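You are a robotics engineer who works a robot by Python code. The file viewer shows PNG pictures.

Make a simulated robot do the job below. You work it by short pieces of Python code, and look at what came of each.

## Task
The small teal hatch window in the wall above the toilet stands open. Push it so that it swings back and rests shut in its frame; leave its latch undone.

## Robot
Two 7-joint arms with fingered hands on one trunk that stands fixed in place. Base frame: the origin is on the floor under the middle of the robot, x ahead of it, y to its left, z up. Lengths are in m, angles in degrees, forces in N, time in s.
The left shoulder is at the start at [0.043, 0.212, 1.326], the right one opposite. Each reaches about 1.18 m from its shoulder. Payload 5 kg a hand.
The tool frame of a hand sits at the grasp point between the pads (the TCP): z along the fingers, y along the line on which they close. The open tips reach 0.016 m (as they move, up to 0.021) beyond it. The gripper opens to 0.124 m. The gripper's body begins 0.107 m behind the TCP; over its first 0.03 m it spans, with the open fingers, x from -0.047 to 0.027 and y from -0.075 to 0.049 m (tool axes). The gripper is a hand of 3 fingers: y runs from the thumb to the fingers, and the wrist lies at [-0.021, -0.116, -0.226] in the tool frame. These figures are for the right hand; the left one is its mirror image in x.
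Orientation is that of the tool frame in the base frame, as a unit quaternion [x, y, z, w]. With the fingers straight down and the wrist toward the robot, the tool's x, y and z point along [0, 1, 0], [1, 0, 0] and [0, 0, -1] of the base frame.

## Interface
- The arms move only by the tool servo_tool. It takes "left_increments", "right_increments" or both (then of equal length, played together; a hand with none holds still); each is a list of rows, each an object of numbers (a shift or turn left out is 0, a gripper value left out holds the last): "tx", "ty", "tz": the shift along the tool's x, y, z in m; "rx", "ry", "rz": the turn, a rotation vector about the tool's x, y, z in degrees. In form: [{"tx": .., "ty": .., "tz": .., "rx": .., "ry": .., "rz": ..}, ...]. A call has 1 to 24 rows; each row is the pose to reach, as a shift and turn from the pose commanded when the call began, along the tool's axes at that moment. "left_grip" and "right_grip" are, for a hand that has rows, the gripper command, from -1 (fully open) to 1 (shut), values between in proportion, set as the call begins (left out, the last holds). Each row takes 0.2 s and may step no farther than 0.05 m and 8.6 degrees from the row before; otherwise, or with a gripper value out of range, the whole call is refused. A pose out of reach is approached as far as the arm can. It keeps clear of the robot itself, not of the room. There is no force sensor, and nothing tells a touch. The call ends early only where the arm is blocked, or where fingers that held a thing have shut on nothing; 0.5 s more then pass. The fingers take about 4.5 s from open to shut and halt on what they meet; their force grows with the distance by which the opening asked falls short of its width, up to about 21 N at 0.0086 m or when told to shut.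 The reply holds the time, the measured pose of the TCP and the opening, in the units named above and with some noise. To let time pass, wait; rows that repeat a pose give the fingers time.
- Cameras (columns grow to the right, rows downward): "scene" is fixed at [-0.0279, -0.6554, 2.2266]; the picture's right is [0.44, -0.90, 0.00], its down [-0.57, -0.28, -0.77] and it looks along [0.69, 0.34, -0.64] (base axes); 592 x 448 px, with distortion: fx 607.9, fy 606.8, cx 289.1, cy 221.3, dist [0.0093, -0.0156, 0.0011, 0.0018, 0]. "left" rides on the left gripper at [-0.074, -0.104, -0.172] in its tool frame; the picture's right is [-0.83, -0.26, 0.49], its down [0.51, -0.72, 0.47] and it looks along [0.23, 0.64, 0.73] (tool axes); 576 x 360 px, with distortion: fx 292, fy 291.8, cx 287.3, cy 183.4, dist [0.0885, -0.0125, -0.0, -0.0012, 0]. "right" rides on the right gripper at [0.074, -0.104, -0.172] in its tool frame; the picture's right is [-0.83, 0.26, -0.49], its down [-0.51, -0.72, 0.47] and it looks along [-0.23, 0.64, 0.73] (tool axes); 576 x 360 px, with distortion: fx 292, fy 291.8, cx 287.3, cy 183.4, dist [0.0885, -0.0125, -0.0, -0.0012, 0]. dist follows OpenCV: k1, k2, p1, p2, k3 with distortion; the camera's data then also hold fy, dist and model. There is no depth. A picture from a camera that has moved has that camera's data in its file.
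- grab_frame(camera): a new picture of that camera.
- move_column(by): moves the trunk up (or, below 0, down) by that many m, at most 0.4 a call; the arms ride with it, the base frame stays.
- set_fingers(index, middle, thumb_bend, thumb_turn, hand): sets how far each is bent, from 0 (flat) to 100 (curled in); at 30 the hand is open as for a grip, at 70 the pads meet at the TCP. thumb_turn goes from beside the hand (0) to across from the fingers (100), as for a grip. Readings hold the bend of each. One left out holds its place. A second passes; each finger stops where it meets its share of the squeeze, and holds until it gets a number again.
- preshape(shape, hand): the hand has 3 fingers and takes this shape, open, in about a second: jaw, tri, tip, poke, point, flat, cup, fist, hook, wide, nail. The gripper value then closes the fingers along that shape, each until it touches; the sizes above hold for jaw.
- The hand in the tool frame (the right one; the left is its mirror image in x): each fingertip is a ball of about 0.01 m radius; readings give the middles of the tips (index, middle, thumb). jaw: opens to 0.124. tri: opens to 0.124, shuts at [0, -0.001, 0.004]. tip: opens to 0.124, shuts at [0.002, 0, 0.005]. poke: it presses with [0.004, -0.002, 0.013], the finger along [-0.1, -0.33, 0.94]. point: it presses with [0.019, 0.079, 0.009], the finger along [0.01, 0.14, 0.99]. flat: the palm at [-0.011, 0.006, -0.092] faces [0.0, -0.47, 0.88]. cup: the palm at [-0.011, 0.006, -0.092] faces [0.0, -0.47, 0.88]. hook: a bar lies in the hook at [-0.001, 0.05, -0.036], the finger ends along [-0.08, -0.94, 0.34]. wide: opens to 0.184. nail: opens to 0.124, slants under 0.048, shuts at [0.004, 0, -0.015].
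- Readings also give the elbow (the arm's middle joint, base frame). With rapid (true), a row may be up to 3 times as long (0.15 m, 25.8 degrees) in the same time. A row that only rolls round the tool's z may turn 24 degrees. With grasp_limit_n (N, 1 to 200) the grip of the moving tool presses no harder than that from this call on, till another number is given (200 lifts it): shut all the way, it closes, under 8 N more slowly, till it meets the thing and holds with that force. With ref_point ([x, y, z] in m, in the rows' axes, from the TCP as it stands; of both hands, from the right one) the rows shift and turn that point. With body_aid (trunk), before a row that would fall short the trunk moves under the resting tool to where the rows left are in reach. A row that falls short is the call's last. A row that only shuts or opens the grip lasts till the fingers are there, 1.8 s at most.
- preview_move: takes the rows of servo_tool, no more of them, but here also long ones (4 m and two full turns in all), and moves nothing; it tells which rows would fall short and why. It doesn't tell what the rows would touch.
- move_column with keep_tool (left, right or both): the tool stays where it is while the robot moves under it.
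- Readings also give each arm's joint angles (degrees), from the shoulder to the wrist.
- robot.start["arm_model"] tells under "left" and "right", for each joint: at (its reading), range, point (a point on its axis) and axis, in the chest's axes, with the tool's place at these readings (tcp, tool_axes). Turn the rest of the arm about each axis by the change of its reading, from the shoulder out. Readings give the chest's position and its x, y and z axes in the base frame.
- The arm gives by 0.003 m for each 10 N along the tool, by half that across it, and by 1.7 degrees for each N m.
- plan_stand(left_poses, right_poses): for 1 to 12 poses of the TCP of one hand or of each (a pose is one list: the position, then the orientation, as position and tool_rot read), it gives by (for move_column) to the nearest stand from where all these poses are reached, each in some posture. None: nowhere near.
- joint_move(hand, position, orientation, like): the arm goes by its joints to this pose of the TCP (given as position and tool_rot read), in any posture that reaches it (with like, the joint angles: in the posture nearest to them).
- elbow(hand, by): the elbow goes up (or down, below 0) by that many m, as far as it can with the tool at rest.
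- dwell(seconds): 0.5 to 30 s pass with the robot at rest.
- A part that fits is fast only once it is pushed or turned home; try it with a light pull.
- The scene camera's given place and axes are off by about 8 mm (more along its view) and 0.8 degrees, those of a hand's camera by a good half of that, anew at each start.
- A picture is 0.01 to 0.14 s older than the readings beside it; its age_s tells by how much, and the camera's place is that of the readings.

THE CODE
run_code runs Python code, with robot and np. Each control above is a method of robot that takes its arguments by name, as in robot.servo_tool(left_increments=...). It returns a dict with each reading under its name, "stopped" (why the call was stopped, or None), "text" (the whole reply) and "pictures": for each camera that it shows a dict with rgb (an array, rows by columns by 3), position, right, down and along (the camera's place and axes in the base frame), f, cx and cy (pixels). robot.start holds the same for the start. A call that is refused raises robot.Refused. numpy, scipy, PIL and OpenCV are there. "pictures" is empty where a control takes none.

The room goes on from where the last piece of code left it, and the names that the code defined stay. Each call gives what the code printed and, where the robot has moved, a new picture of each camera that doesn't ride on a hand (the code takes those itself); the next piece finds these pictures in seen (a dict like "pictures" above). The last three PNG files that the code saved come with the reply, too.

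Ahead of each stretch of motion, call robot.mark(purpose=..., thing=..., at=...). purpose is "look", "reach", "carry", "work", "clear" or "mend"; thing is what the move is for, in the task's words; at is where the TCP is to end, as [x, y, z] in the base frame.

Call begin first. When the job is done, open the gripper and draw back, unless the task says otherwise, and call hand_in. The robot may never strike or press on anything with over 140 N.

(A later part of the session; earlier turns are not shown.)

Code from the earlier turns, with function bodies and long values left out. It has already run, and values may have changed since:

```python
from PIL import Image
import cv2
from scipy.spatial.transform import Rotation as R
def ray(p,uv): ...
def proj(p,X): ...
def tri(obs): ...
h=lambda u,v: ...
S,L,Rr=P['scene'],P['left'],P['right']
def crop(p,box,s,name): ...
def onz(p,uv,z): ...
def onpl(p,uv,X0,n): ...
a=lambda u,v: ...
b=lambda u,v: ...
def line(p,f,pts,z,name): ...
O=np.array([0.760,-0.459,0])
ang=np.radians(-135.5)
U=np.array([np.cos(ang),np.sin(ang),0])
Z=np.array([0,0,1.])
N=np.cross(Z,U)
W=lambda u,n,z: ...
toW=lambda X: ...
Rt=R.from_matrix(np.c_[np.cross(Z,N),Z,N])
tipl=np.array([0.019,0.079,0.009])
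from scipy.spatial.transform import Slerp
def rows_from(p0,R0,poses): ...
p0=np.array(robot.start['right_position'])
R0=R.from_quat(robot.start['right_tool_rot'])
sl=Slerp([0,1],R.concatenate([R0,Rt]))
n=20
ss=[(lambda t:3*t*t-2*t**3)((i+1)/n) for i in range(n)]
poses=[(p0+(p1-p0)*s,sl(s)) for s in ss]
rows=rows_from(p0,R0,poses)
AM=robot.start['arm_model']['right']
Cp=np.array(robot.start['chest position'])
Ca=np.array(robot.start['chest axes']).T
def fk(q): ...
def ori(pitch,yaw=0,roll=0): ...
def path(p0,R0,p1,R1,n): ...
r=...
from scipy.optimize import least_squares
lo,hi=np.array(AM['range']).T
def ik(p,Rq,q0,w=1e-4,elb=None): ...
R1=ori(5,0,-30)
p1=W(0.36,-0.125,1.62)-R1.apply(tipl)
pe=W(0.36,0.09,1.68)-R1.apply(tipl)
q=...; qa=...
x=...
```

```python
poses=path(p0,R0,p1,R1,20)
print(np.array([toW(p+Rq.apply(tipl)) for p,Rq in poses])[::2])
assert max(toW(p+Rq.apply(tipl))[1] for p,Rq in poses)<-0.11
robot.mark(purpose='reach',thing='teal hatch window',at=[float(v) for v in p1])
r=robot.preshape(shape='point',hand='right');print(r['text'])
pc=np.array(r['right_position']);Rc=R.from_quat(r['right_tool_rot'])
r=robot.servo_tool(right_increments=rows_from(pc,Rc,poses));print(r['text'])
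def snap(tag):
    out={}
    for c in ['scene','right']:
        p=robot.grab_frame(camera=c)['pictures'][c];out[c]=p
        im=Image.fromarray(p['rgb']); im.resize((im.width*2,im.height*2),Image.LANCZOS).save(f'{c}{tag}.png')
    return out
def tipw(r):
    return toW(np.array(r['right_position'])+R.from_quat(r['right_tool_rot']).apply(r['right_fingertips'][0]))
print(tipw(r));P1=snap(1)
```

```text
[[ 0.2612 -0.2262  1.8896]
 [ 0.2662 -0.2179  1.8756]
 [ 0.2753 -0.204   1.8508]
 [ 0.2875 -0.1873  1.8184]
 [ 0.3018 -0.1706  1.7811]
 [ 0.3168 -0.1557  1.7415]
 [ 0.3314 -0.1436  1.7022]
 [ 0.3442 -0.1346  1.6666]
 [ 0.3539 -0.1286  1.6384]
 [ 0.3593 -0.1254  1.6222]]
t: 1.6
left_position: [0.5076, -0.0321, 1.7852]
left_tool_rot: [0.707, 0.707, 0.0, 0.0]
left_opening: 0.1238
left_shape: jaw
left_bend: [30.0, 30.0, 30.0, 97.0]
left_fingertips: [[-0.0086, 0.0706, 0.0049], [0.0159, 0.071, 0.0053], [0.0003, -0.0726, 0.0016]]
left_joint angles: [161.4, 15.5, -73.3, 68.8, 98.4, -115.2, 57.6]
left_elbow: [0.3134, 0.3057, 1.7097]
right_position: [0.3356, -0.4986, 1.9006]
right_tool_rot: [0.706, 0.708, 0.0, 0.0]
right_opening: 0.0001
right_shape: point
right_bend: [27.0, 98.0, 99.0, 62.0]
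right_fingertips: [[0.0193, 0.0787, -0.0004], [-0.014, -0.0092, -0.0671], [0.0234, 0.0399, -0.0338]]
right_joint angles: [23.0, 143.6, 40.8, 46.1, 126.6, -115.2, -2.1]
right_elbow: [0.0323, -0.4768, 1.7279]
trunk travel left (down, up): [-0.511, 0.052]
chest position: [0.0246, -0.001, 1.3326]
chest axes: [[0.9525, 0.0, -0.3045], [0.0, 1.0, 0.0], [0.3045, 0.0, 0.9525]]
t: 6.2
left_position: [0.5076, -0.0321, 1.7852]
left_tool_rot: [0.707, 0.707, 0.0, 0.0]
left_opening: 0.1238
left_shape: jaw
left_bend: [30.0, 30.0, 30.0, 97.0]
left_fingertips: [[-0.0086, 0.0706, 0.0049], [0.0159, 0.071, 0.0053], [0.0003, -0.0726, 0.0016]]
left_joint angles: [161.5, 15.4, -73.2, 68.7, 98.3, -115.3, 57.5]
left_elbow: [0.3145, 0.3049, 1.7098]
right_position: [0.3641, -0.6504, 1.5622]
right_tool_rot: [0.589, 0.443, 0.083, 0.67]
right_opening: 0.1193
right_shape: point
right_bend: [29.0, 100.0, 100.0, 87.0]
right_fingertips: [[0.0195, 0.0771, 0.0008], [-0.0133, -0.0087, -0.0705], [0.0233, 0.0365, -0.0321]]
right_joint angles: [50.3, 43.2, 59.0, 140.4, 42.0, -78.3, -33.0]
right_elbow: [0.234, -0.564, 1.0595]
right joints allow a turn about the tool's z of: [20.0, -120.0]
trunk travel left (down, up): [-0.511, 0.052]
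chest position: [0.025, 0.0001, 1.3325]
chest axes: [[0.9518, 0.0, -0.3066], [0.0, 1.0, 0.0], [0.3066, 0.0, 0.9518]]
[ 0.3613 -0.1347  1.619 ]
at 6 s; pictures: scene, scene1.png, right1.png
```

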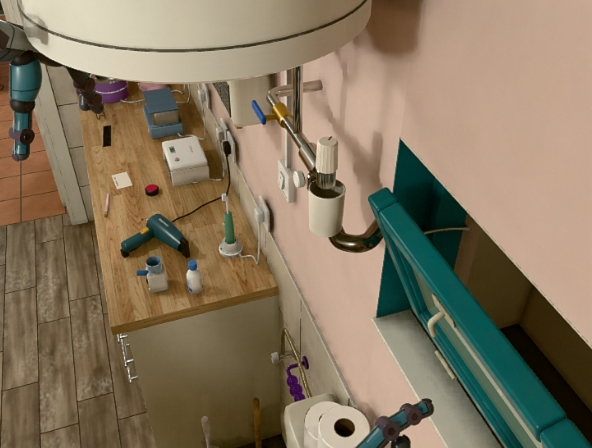

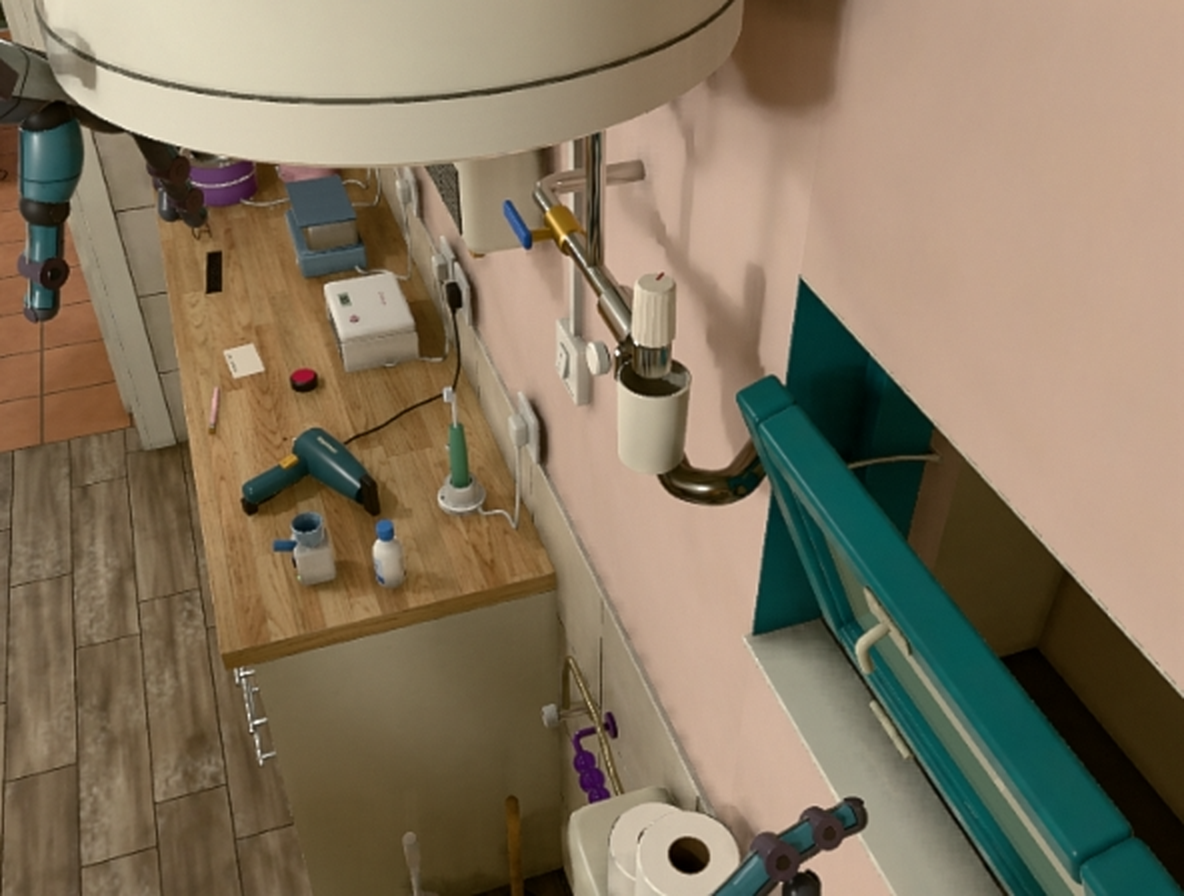

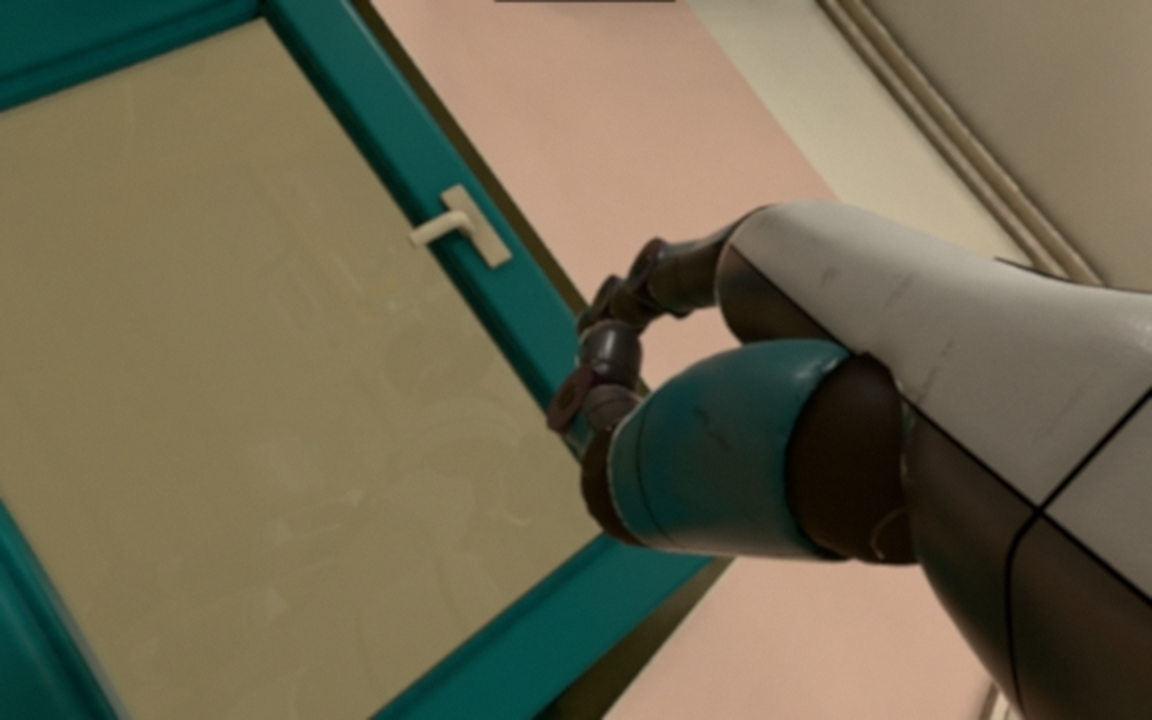

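```python
S1,Q1=P1['scene'],P1['right']
print('cam',toW(Q1['position']))
print('tip in scene',proj(S1,W(*tipw(r)))*2+.5, 'seen ~ (853,813)')
def T(name,obs):
    X,e=tri(obs);print(name,toW(X),e);return X
A=T('plate a top',[(S,a(368,692)),(Rr,b(409,643)),(Q1,h(461,183))])
B=T('plate b top',[(S,a(454,826)),(Rr,b(455,750)),(Q1,h(512,256))])
T('plate a top R',[(Rr,b(409,643)),(Q1,h(461,183))]);T('plate b top R',[(Rr,b(455,750)),(Q1,h(512,256))])
T('root',[(S,a(405,775)),(Rr,b(422,706)),(Q1,h(470,224))])
th=np.radians(21);nf=-np.cos(th)*N-np.sin(th)*Z
X0=(A+B)/2-0.003*nf
for nm,qs in [('top edge',[(347,0),(450,145),(575,318)]),('rail low',[(285,15),(420,200),(550,385)]),('glass top',[(265,18),(410,222),(545,412)]),('glass far',[(0,112),(265,18)]),('glass near',[(370,718),(603,533)]),('near edge',[(535,718),(715,558)]),('glass bottom',[(0,497),(120,718)])]:
    print(nm,[toW(onpl(Q1,h(*q),X0,nf)).round(3).tolist() for q in qs])
for q in [(372,0),(585,300),(735,560),(603,718)]:print('recess',toW(onpl(Q1,h(*q),O,N)))
for z in [1.325,1.335,1.345,1.355]:
    print(z,[toW(onz(S,a(*q),z)).round(3).tolist() for q in [(378,928),(447,1035)]],[toW(onz(Rr,b(*q),z)).round(3).tolist() for q in [(266,638),(296,715),(388,938),(418,1015)]])
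crop(S1,(360,250,500,400),7,'a.png')
```

```text
cam [ 0.4057 -0.322   1.4496]
tip in scene [[847.7225 802.7386]] seen ~ (853,813)
plate a top [ 0.2422 -0.064   1.6588] [0.0018, 0.0006, 0.0023]
plate b top [ 0.2962 -0.0643  1.6566] [0.0033, 0.0015, 0.0026]
plate a top R [ 0.2416 -0.0648  1.6593] [0.0014, 0.0014]
plate b top R [ 0.2946 -0.0645  1.6583] [0.0009, 0.0009]
root [ 0.2688 -0.0632  1.6471] [0.0014, 0.0014, 0.0028]
top edge [[0.104, -0.066, 1.671], [0.214, -0.066, 1.67], [0.344, -0.065, 1.669]]
rail low [[0.099, -0.053, 1.637], [0.236, -0.053, 1.637], [0.368, -0.052, 1.635]]
glass top [[0.096, -0.049, 1.627], [0.245, -0.049, 1.625], [0.379, -0.048, 1.625]]
glass far [[0.097, 0.0, 1.498], [0.096, -0.049, 1.627]]
glass near [[0.448, 0.004, 1.488], [0.45, -0.044, 1.613]]
near edge [[0.497, -0.016, 1.541], [0.497, -0.059, 1.653]]
glass bottom [[0.273, 0.03, 1.421], [0.383, 0.031, 1.418]]
recess [ 0.0267 -0.      1.7491]
recess [ 0.3198 -0.      1.7427]
recess [0.5279 0.     1.711 ]
recess [ 0.5272 -0.      1.5755]
1.325 [[0.111, 0.072, 1.325], [0.173, 0.072, 1.325]] [[0.119, 0.077, 1.325], [0.183, 0.076, 1.325], [0.356, 0.078, 1.325], [0.409, 0.077, 1.325]]
1.335 [[0.117, 0.067, 1.335], [0.178, 0.067, 1.335]] [[0.122, 0.07, 1.335], [0.186, 0.069, 1.335], [0.356, 0.071, 1.335], [0.408, 0.071, 1.335]]
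1.345 [[0.124, 0.062, 1.345], [0.184, 0.061, 1.345]] [[0.125, 0.064, 1.345], [0.188, 0.063, 1.345], [0.356, 0.065, 1.345], [0.408, 0.064, 1.345]]
1.355 [[0.13, 0.056, 1.355], [0.19, 0.056, 1.355]] [[0.128, 0.058, 1.355], [0.19, 0.057, 1.355], [0.356, 0.059, 1.355], [0.407, 0.058, 1.355]]
at 6 s; pictures: a.png
```

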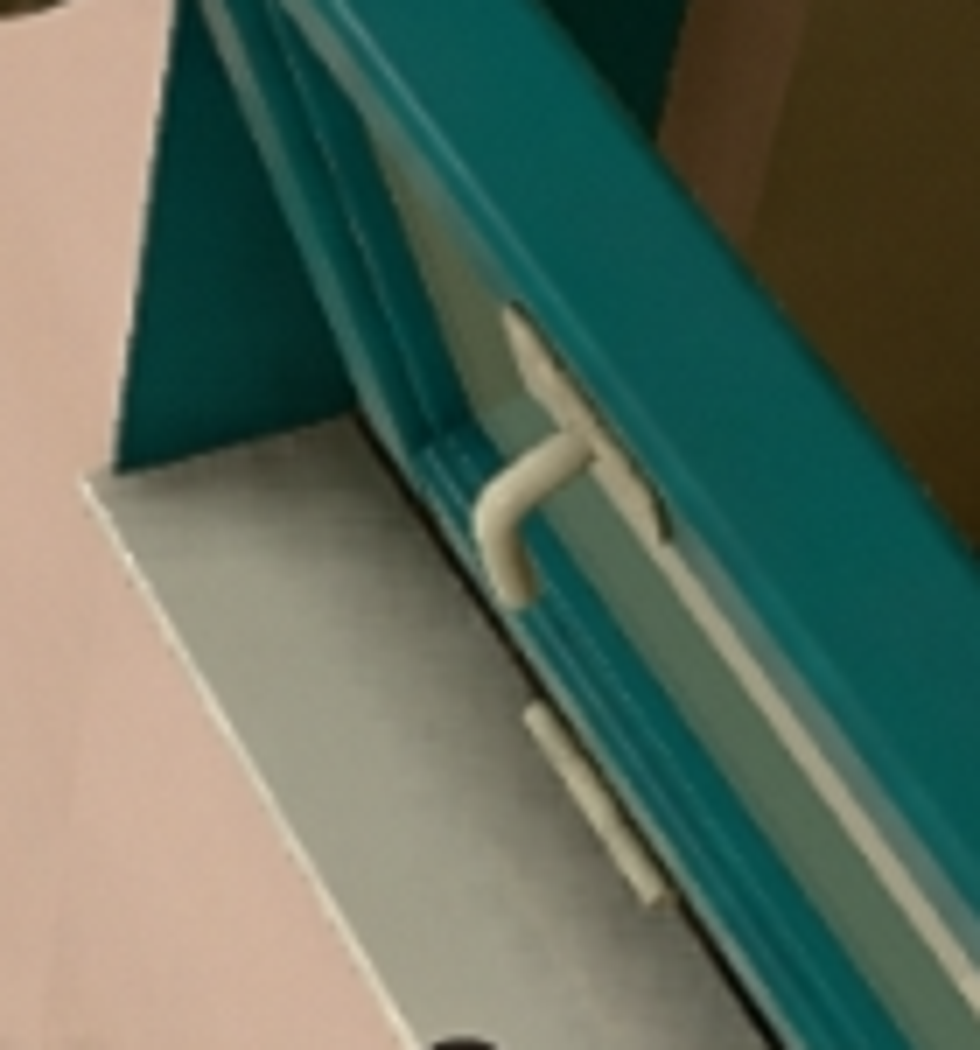

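```python
tc=np.array(r['right_fingertips'][0]);t0=tipw(r)
hn,hz,rad=0.058,1.356,0.318
def arc(deg):
    t=np.radians(deg);return np.array([0.36,hn-rad*np.sin(t)-0.01*np.cos(t),hz+rad*np.cos(t)-0.01*np.sin(t)])
print(arc(21.5),arc(0))
way=np.array([t0]+[arc(d) for d in np.linspace(25,0,51)])
cl=np.r_[0,np.cumsum(np.linalg.norm(np.diff(way,axis=0),axis=1))]
st=np.array([6,12,14,13,10,8,7,7,8,9,10,10,10,10,9,8,7,6,6,5,4,3,2,1.5]);sv=np.cumsum(st)/st.sum()*cl[-1]
tips=np.array([np.interp(sv,cl,way[:,k]) for k in range(3)]).T
def go(tips):
    global r
    ps=[(W(*t)-R1.apply(tc),R1) for t in tips]
    r=robot.servo_tool(right_increments=rows_from(go.p,R1,ps));go.p=ps[-1][0]
    print(r['stopped'],'aim',tips[-1],'tip',tipw(r),r['right_bend'],r['right_fingertips'][0],'tcp err',toW(np.array(r['right_position']))-toW(go.p),np.degrees((R.from_quat(r['right_tool_rot'])*R1.inv()).magnitude()),'elbow',toW(np.array(r['right_elbow'])))
go.p=p1
robot.mark(purpose='work',thing='teal hatch window',at=[float(v) for v in W(*tips[-1])-R1.apply(tc)])
go(tips);P2=snap(2)
```

```text
[ 0.36   -0.0679  1.6482] [0.36  0.048 1.674]
None aim [0.36  0.048 1.674] tip [0.3608 0.0443 1.6731] [30.0, 100.0, 100.0, 87.0] [0.0191, 0.0759, -0.0002] tcp err [-0.0002 -0.0023 -0.0002] 0.46657826714487377 elbow [ 0.4587 -0.2671  1.1108]
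at 12 s; pictures: scene, scene2.png, right2.png
```

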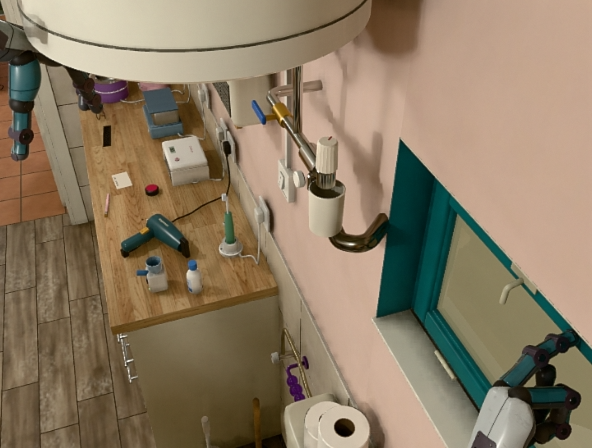

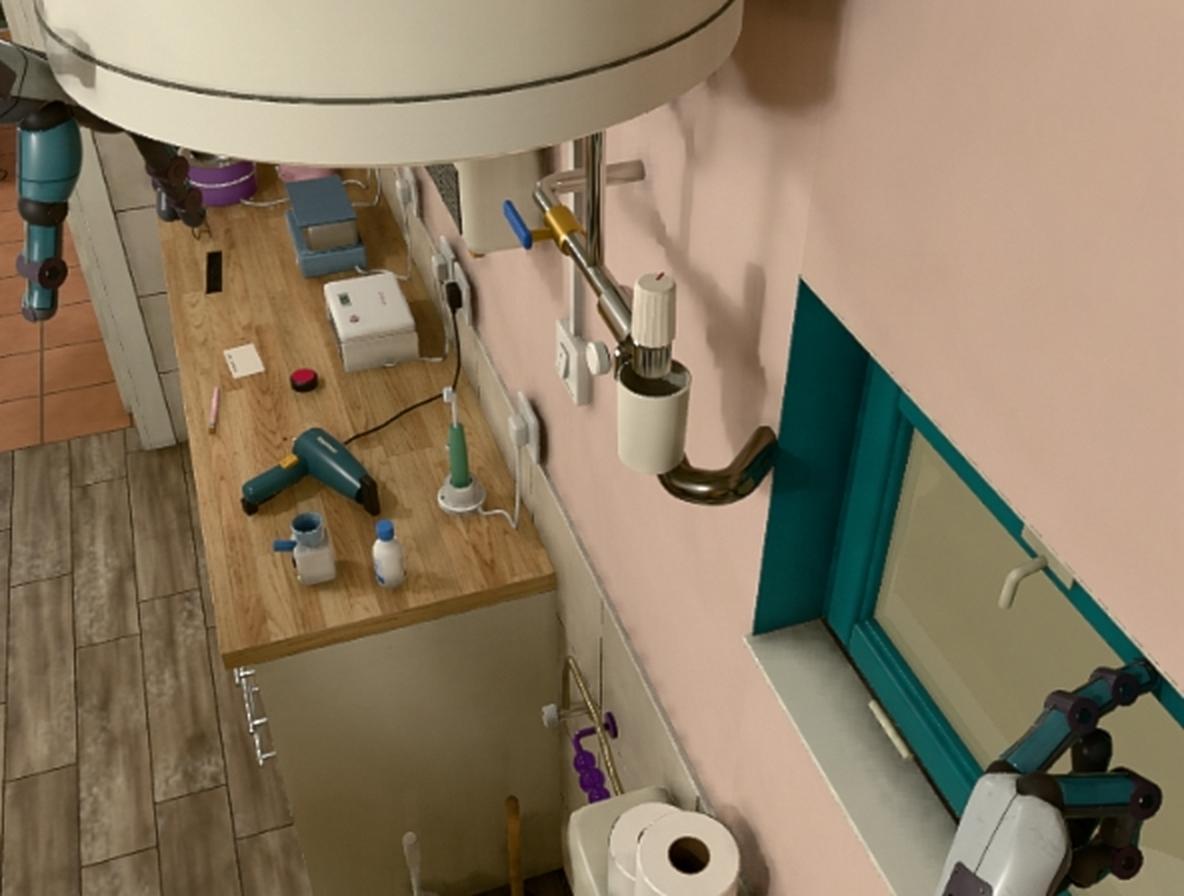

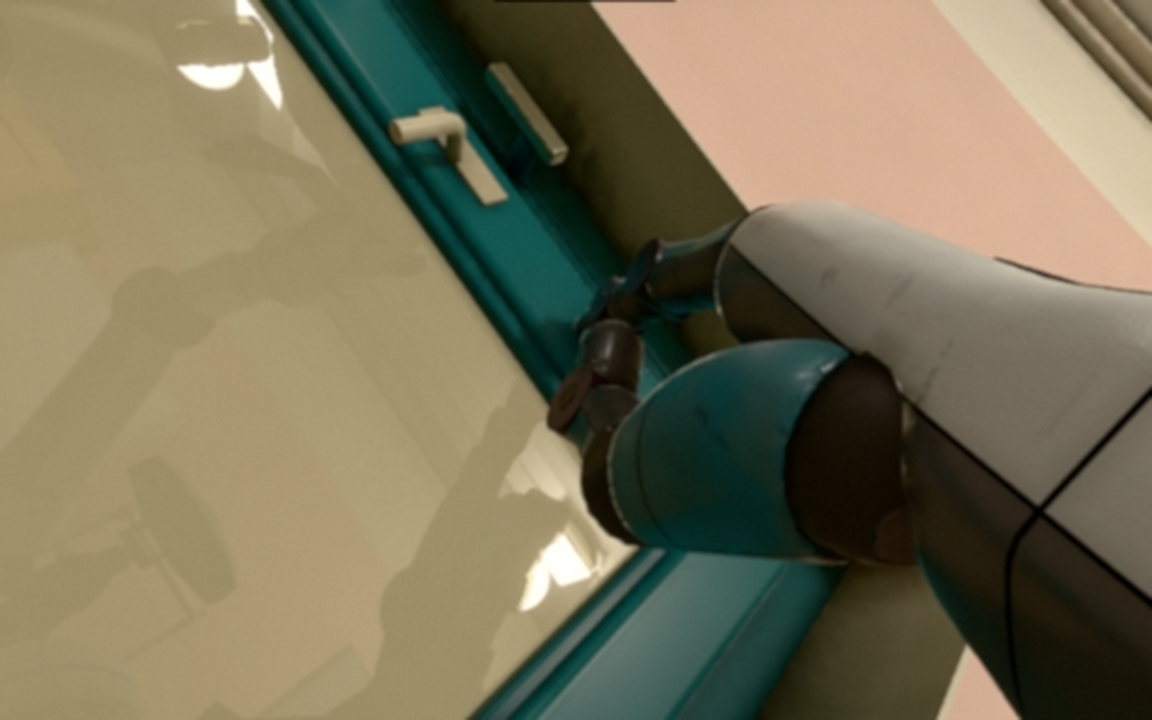

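```python
S2,Q2=P2['scene'],P2['right']
def cropg(p,box,s,name,g=0.6):
    im=Image.fromarray((255*(p['rgb']/255.)**g).astype('uint8')).crop(box); im.resize((im.width*s,im.height*s),Image.BICUBIC).save(name)
cropg(S2,(390,160,510,370),6,'a.png');cropg(Q2,(220,260,500,360),5,'b.png');cropg(Q2,(120,0,360,200),5,'c.png')
T('plate b low',[(S2,h(1070,588)),(Q2,h(485,205))]);T('plate a low',[(S2,h(1022,535)),(Q2,h(420,112))])
T('lever end',[(S2,h(1005,605)),(Q2,h(397,133))])
for nm,qs in [('glass near',[(468,718),(645,548)]),('near edge',[(660,718),(783,565)]),('frame',[(757,718),(848,570)])]:
    (o,d1),(o,d2)=[ray(Q2,h(*q)) for q in qs];v=np.cross(np.cross(d1,d2),U);print(nm,np.degrees(np.arctan(-(v@N)/v[2])))
for nm,p,qs in [('glass far',S2,[(874,617),(915,430)]),('frame',S2,[(823,617),(868,355)]),('recess',S2,[(753,634),(802,277)])]:
    (o,d1),(o,d2)=[ray(p,h(*q)) for q in qs];v=np.cross(np.cross(d1,d2),U);print(nm,np.degrees(np.arctan(-(v@N)/v[2])))
```

```text
plate b low [0.2923 0.0508 1.6673] [0.0005, 0.0005]
plate a low [0.2412 0.0496 1.6676] [0.0013, 0.0013]
lever end [0.267  0.0283 1.6338] [0.0011, 0.0011]
glass near 6.002972700352649
near edge 4.196760441343377
frame -0.7049887354390224
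glass far 0.36045479064966596
frame 0.7319993134734537
recess -0.058424176232047535
at 12 s; pictures: a.png, b.png, c.png
```

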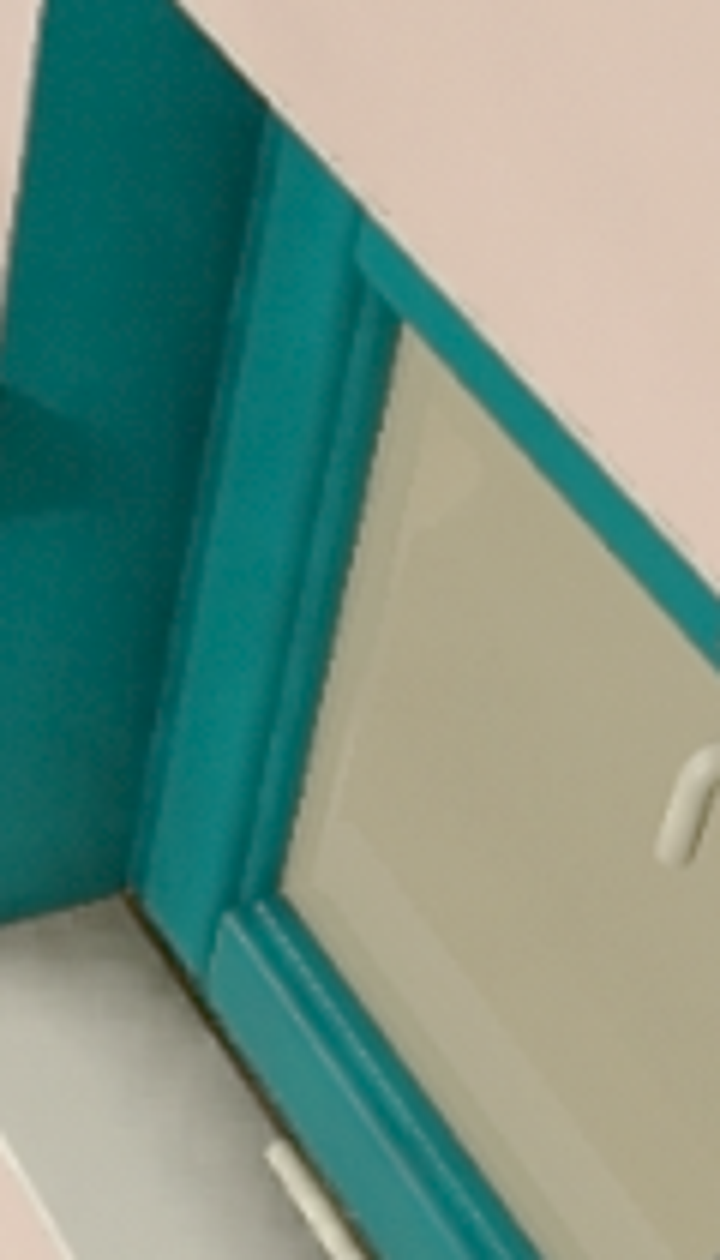

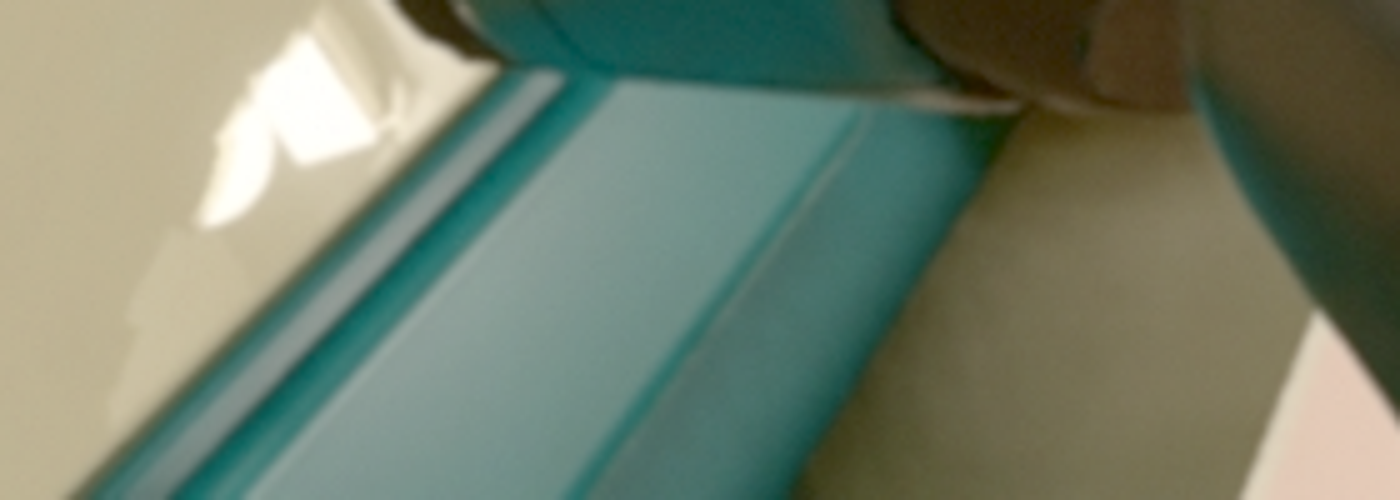

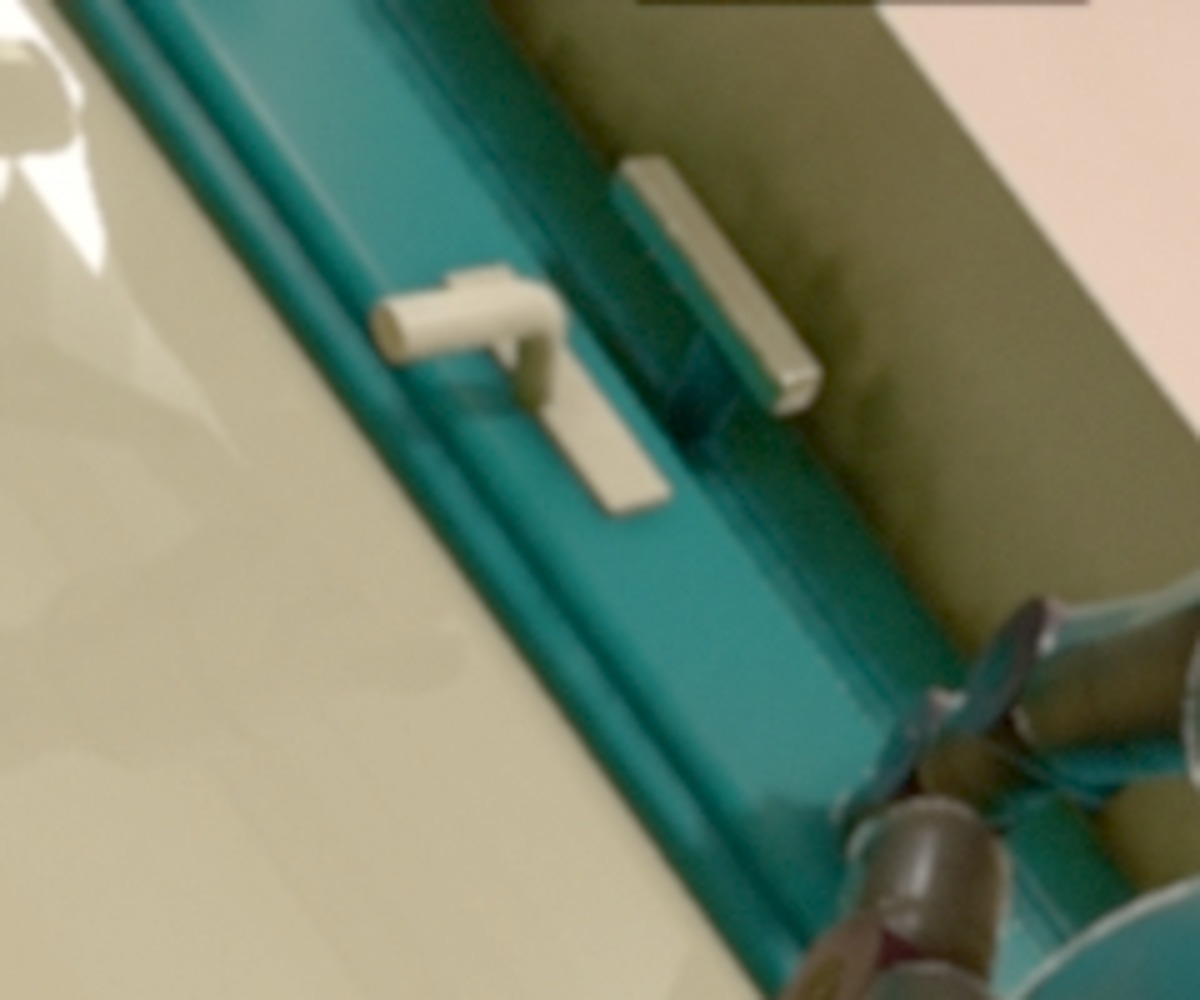

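```python
tips=np.array([[0.36,n_,1.674] for n_ in (0.0495,0.0515,0.053)])
robot.mark(purpose='work',thing='teal hatch window',at=[float(v) for v in W(*tips[-1])-R1.apply(tc)])
go(tips);P3=snap(3)
def shift(pa,pb,box=(494,274,526,308)):
    x0,y0,x1,y1=box
    g=lambda p:cv2.cvtColor(p['rgb'],cv2.COLOR_RGB2GRAY).astype('float32')
    M=np.array([[1,0,x0],[0,1,y0]],'float32')
    cc,M=cv2.findTransformECC(g(pa)[y0:y1,x0:x1],g(pb),M,cv2.MOTION_TRANSLATION,(3,100,1e-5),None,3)
    return round(cc,3),M[:,2]-[x0,y0]
print('latch shift px',shift(S2,P3['scene']),'per mm',proj(S2,W(.267,.031,1.66))-proj(S2,W(.267,.03,1.66)))
```

```text
None aim [0.36  0.053 1.674] tip [0.3605 0.0452 1.6741] [29.0, 100.0, 100.0, 87.0] [0.0191, 0.0759, -0.0002] tcp err [-0.0003 -0.0057  0.0009] 0.8827423211168507 elbow [ 0.4578 -0.2641  1.1101]
latch shift px (0.987, array([ 1.0013, -0.1952])) per mm [[ 0.6688 -0.1773]]
at 13 s; pictures: scene, scene3.png, right3.png
```

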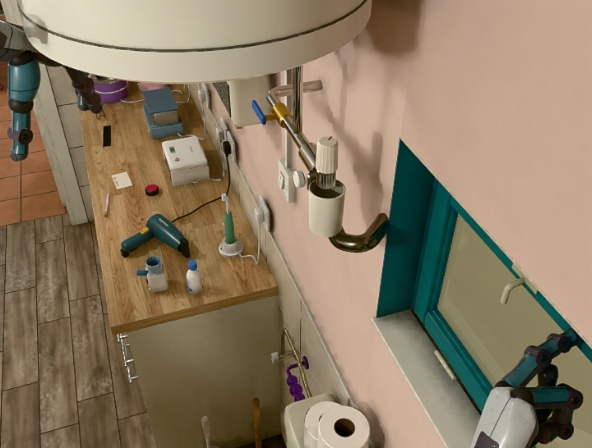

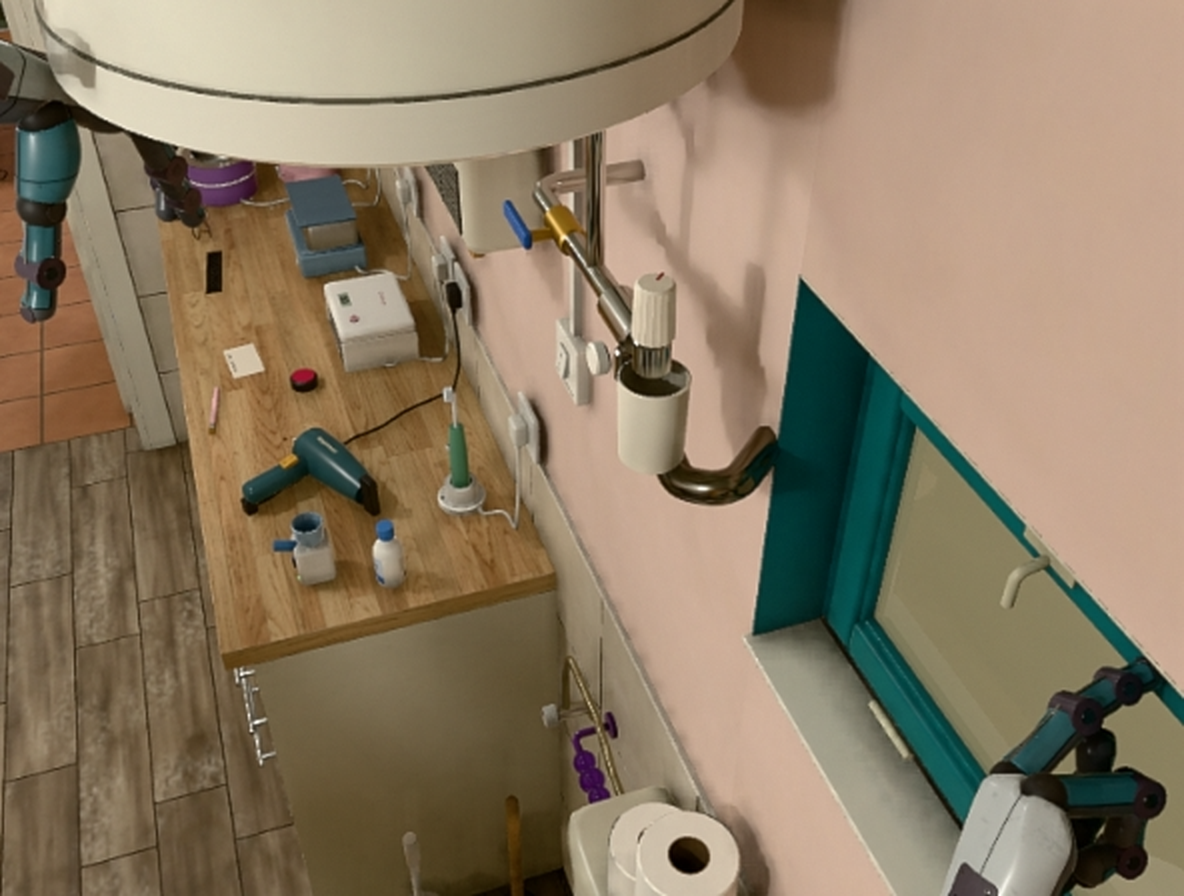

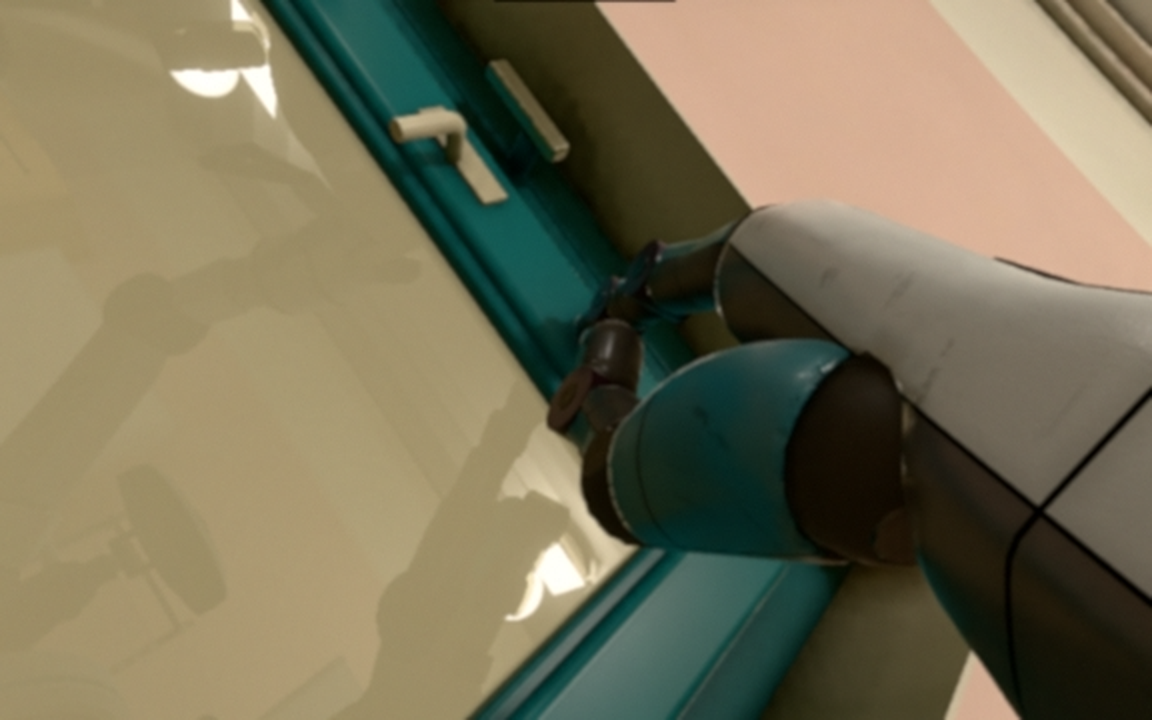

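```python
from scipy.ndimage import map_coordinates,gaussian_filter1d
def avg(c,n=8):
    ps=[robot.grab_frame(camera=c)['pictures'][c] for _ in range(n)]
    p=dict(ps[-1]);p['rgb']=np.mean([q['rgb'] for q in ps],0);return p
def edge(p,q0,q1,ch=0,w=3,sgn=0):
    q0,q1=np.array(q0),np.array(q1);d=(q1-q0)/np.linalg.norm(q1-q0);nn=np.array([-d[1],d[0]]);out=[]
    ts=np.arange(-w,w+.01,.05)
    for s in np.linspace(0,1,60):
        c=q0+(q1-q0)*s;xy=c+ts[:,None]*nn
        v=map_coordinates(p['rgb'][...,ch].astype(float),[xy[:,1],xy[:,0]],order=3)
        g=gaussian_filter1d(v,8,order=1);g=np.abs(g) if sgn==0 else sgn*g
        out.append(c+ts[np.argmax(g)]*nn)
    D=np.array([ray(p,o)[1] for o in out]);m=np.linalg.svd(D)[2][-1]
    v=np.cross(m,U);return round(float(np.degrees(np.arctan(-(v@N)/v[2]))),2),round(float(np.std(D@m)*p['f']),2)
def tilts():
    Sa=avg('scene')
    print('glass far',edge(Sa,h(876,610),h(915,438)))
    print('recess',edge(Sa,h(754,628),h(772,495)),edge(Sa,h(783,415),h(800,290)))
    print('frame',edge(Sa,h(824,608),h(867,362),ch=1,w=2,sgn=1))
    return Sa
Sa=tilts();Qa=avg('right')
print('glass near',edge(Qa,h(473,713),h(638,554)))
print('frame near',edge(Qa,h(762,713),h(845,574),ch=0,w=4))
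print('recess near',edge(Qa,h(941,715),h(968,658)))
cropg(Sa,(390,160,510,370),6,'a.png');cropg(Qa,(220,260,500,360),5,'b.png');cropg(Qa,(120,0,360,200),5,'c.png')
print(toW(onpl(Sa,h(1040,545),W(0,.052,0),N)))
T('keeper',[(Q2,h(566,149)),(Qa,h(569,147))])
for q in [(508,61),(569,147),(555,162),(492,62)]:print(toW(onpl(Qa,h(*q),W(0.267+(0.027 if q[0]>530 else -0.027),0,0),U)))
```

```text
glass far (0.1, 0.13)
recess (0.06, 0.13) (-0.02, 0.15)
frame (0.08, 0.14)
glass near (0.74, 0.05)
frame near (-0.73, 0.12)
recess near (0.32, 0.03)
[0.2578 0.052  1.6724]
keeper [ 0.3209 -0.017   1.6534] [0.0, 0.0]
[0.24   0.0265 1.7095]
[0.294  0.0216 1.7011]
[0.294  0.0296 1.697 ]
[0.24   0.0261 1.6997]
at 13 s; pictures: a.png, b.png, c.png
```

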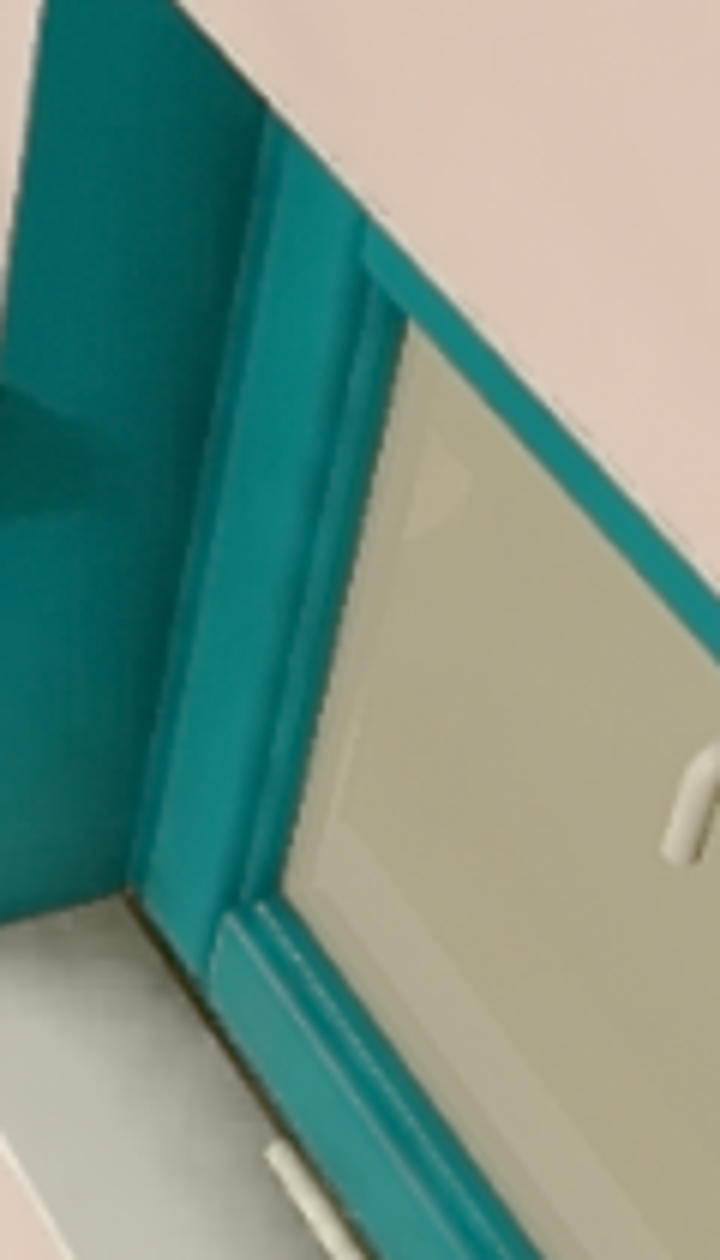

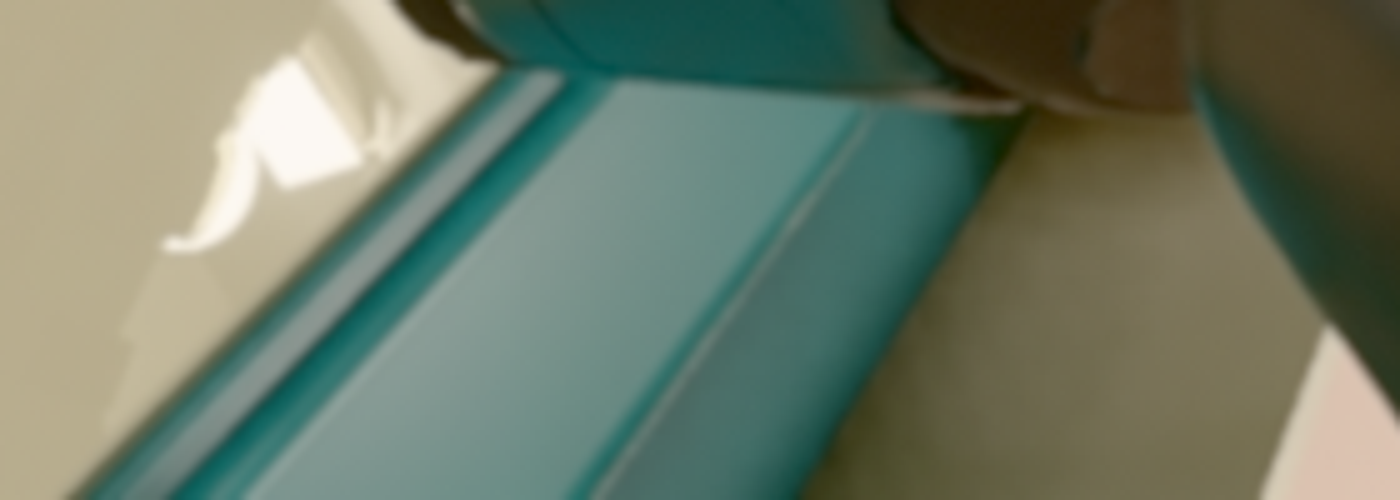

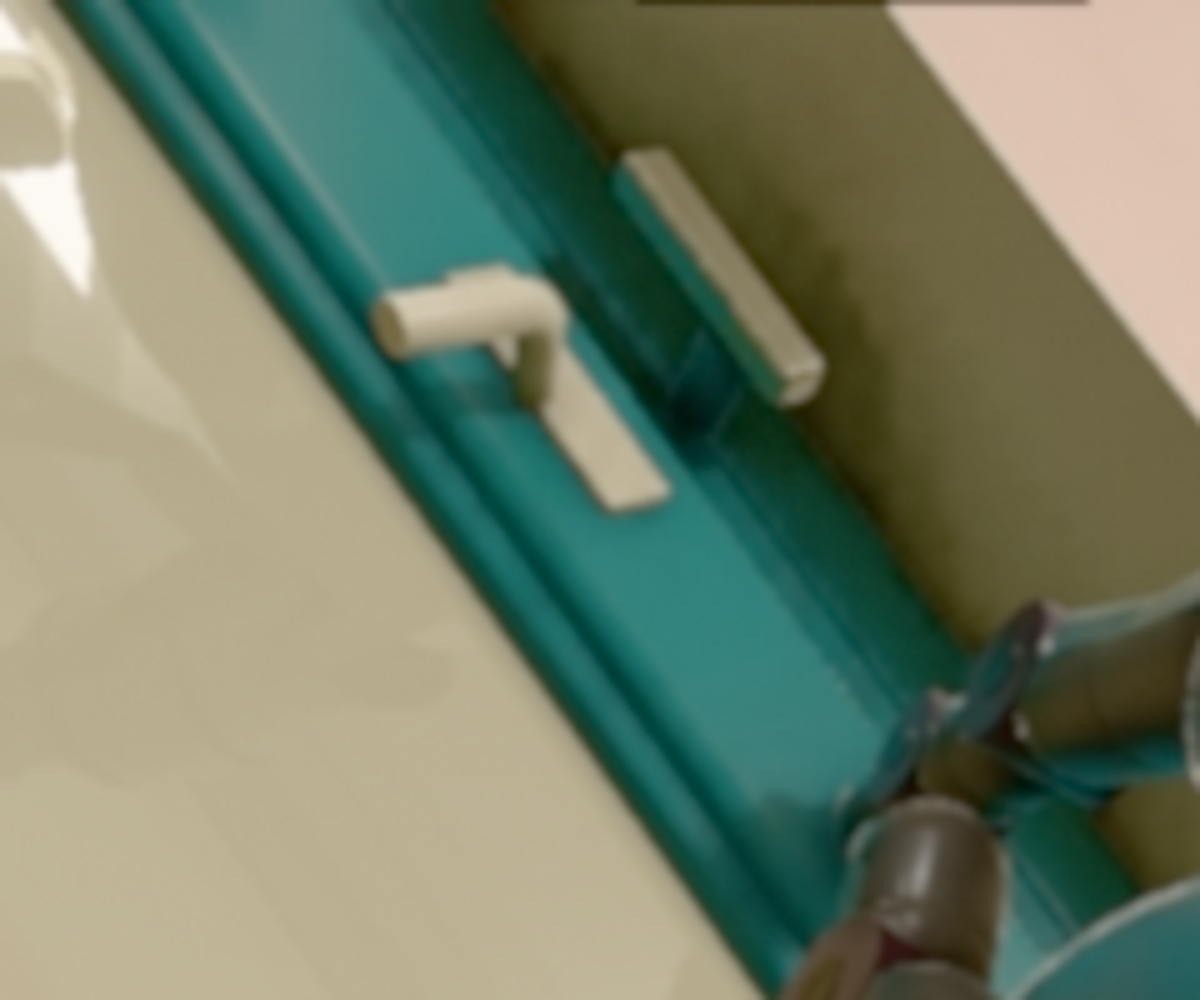

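```python
a0=np.array([0.36,0.053,1.674]);a1=np.array([0.37,-0.13,1.66])
tips=np.array([a0+(a1-a0)*(3*t*t-2*t**3) for t in np.linspace(0,1,11)[1:]])
ps=[(W(*t)-R1.apply(tc),R1) for t in tips]
robot.mark(purpose='clear',thing='teal hatch window',at=[float(v) for v in ps[-1][0]])
r=robot.servo_tool(right_increments=rows_from(go.p,R1,ps),right_grip=-1);go.p=ps[-1][0]
print(r['stopped'],tipw(r),r['right_opening'])
P4=snap(4);Sb=tilts();print('latch shift px',shift(P3['scene'],P4['scene']))
```

```text
None [ 0.3692 -0.1318  1.6596] 0.0004
glass far (0.1, 0.12)
recess (0.06, 0.12) (-0.02, 0.15)
frame (0.1, 0.14)
latch shift px (0.996, array([-0.0546,  0.1482]))
at 15 s; pictures: scene, scene4.png, right4.png
```

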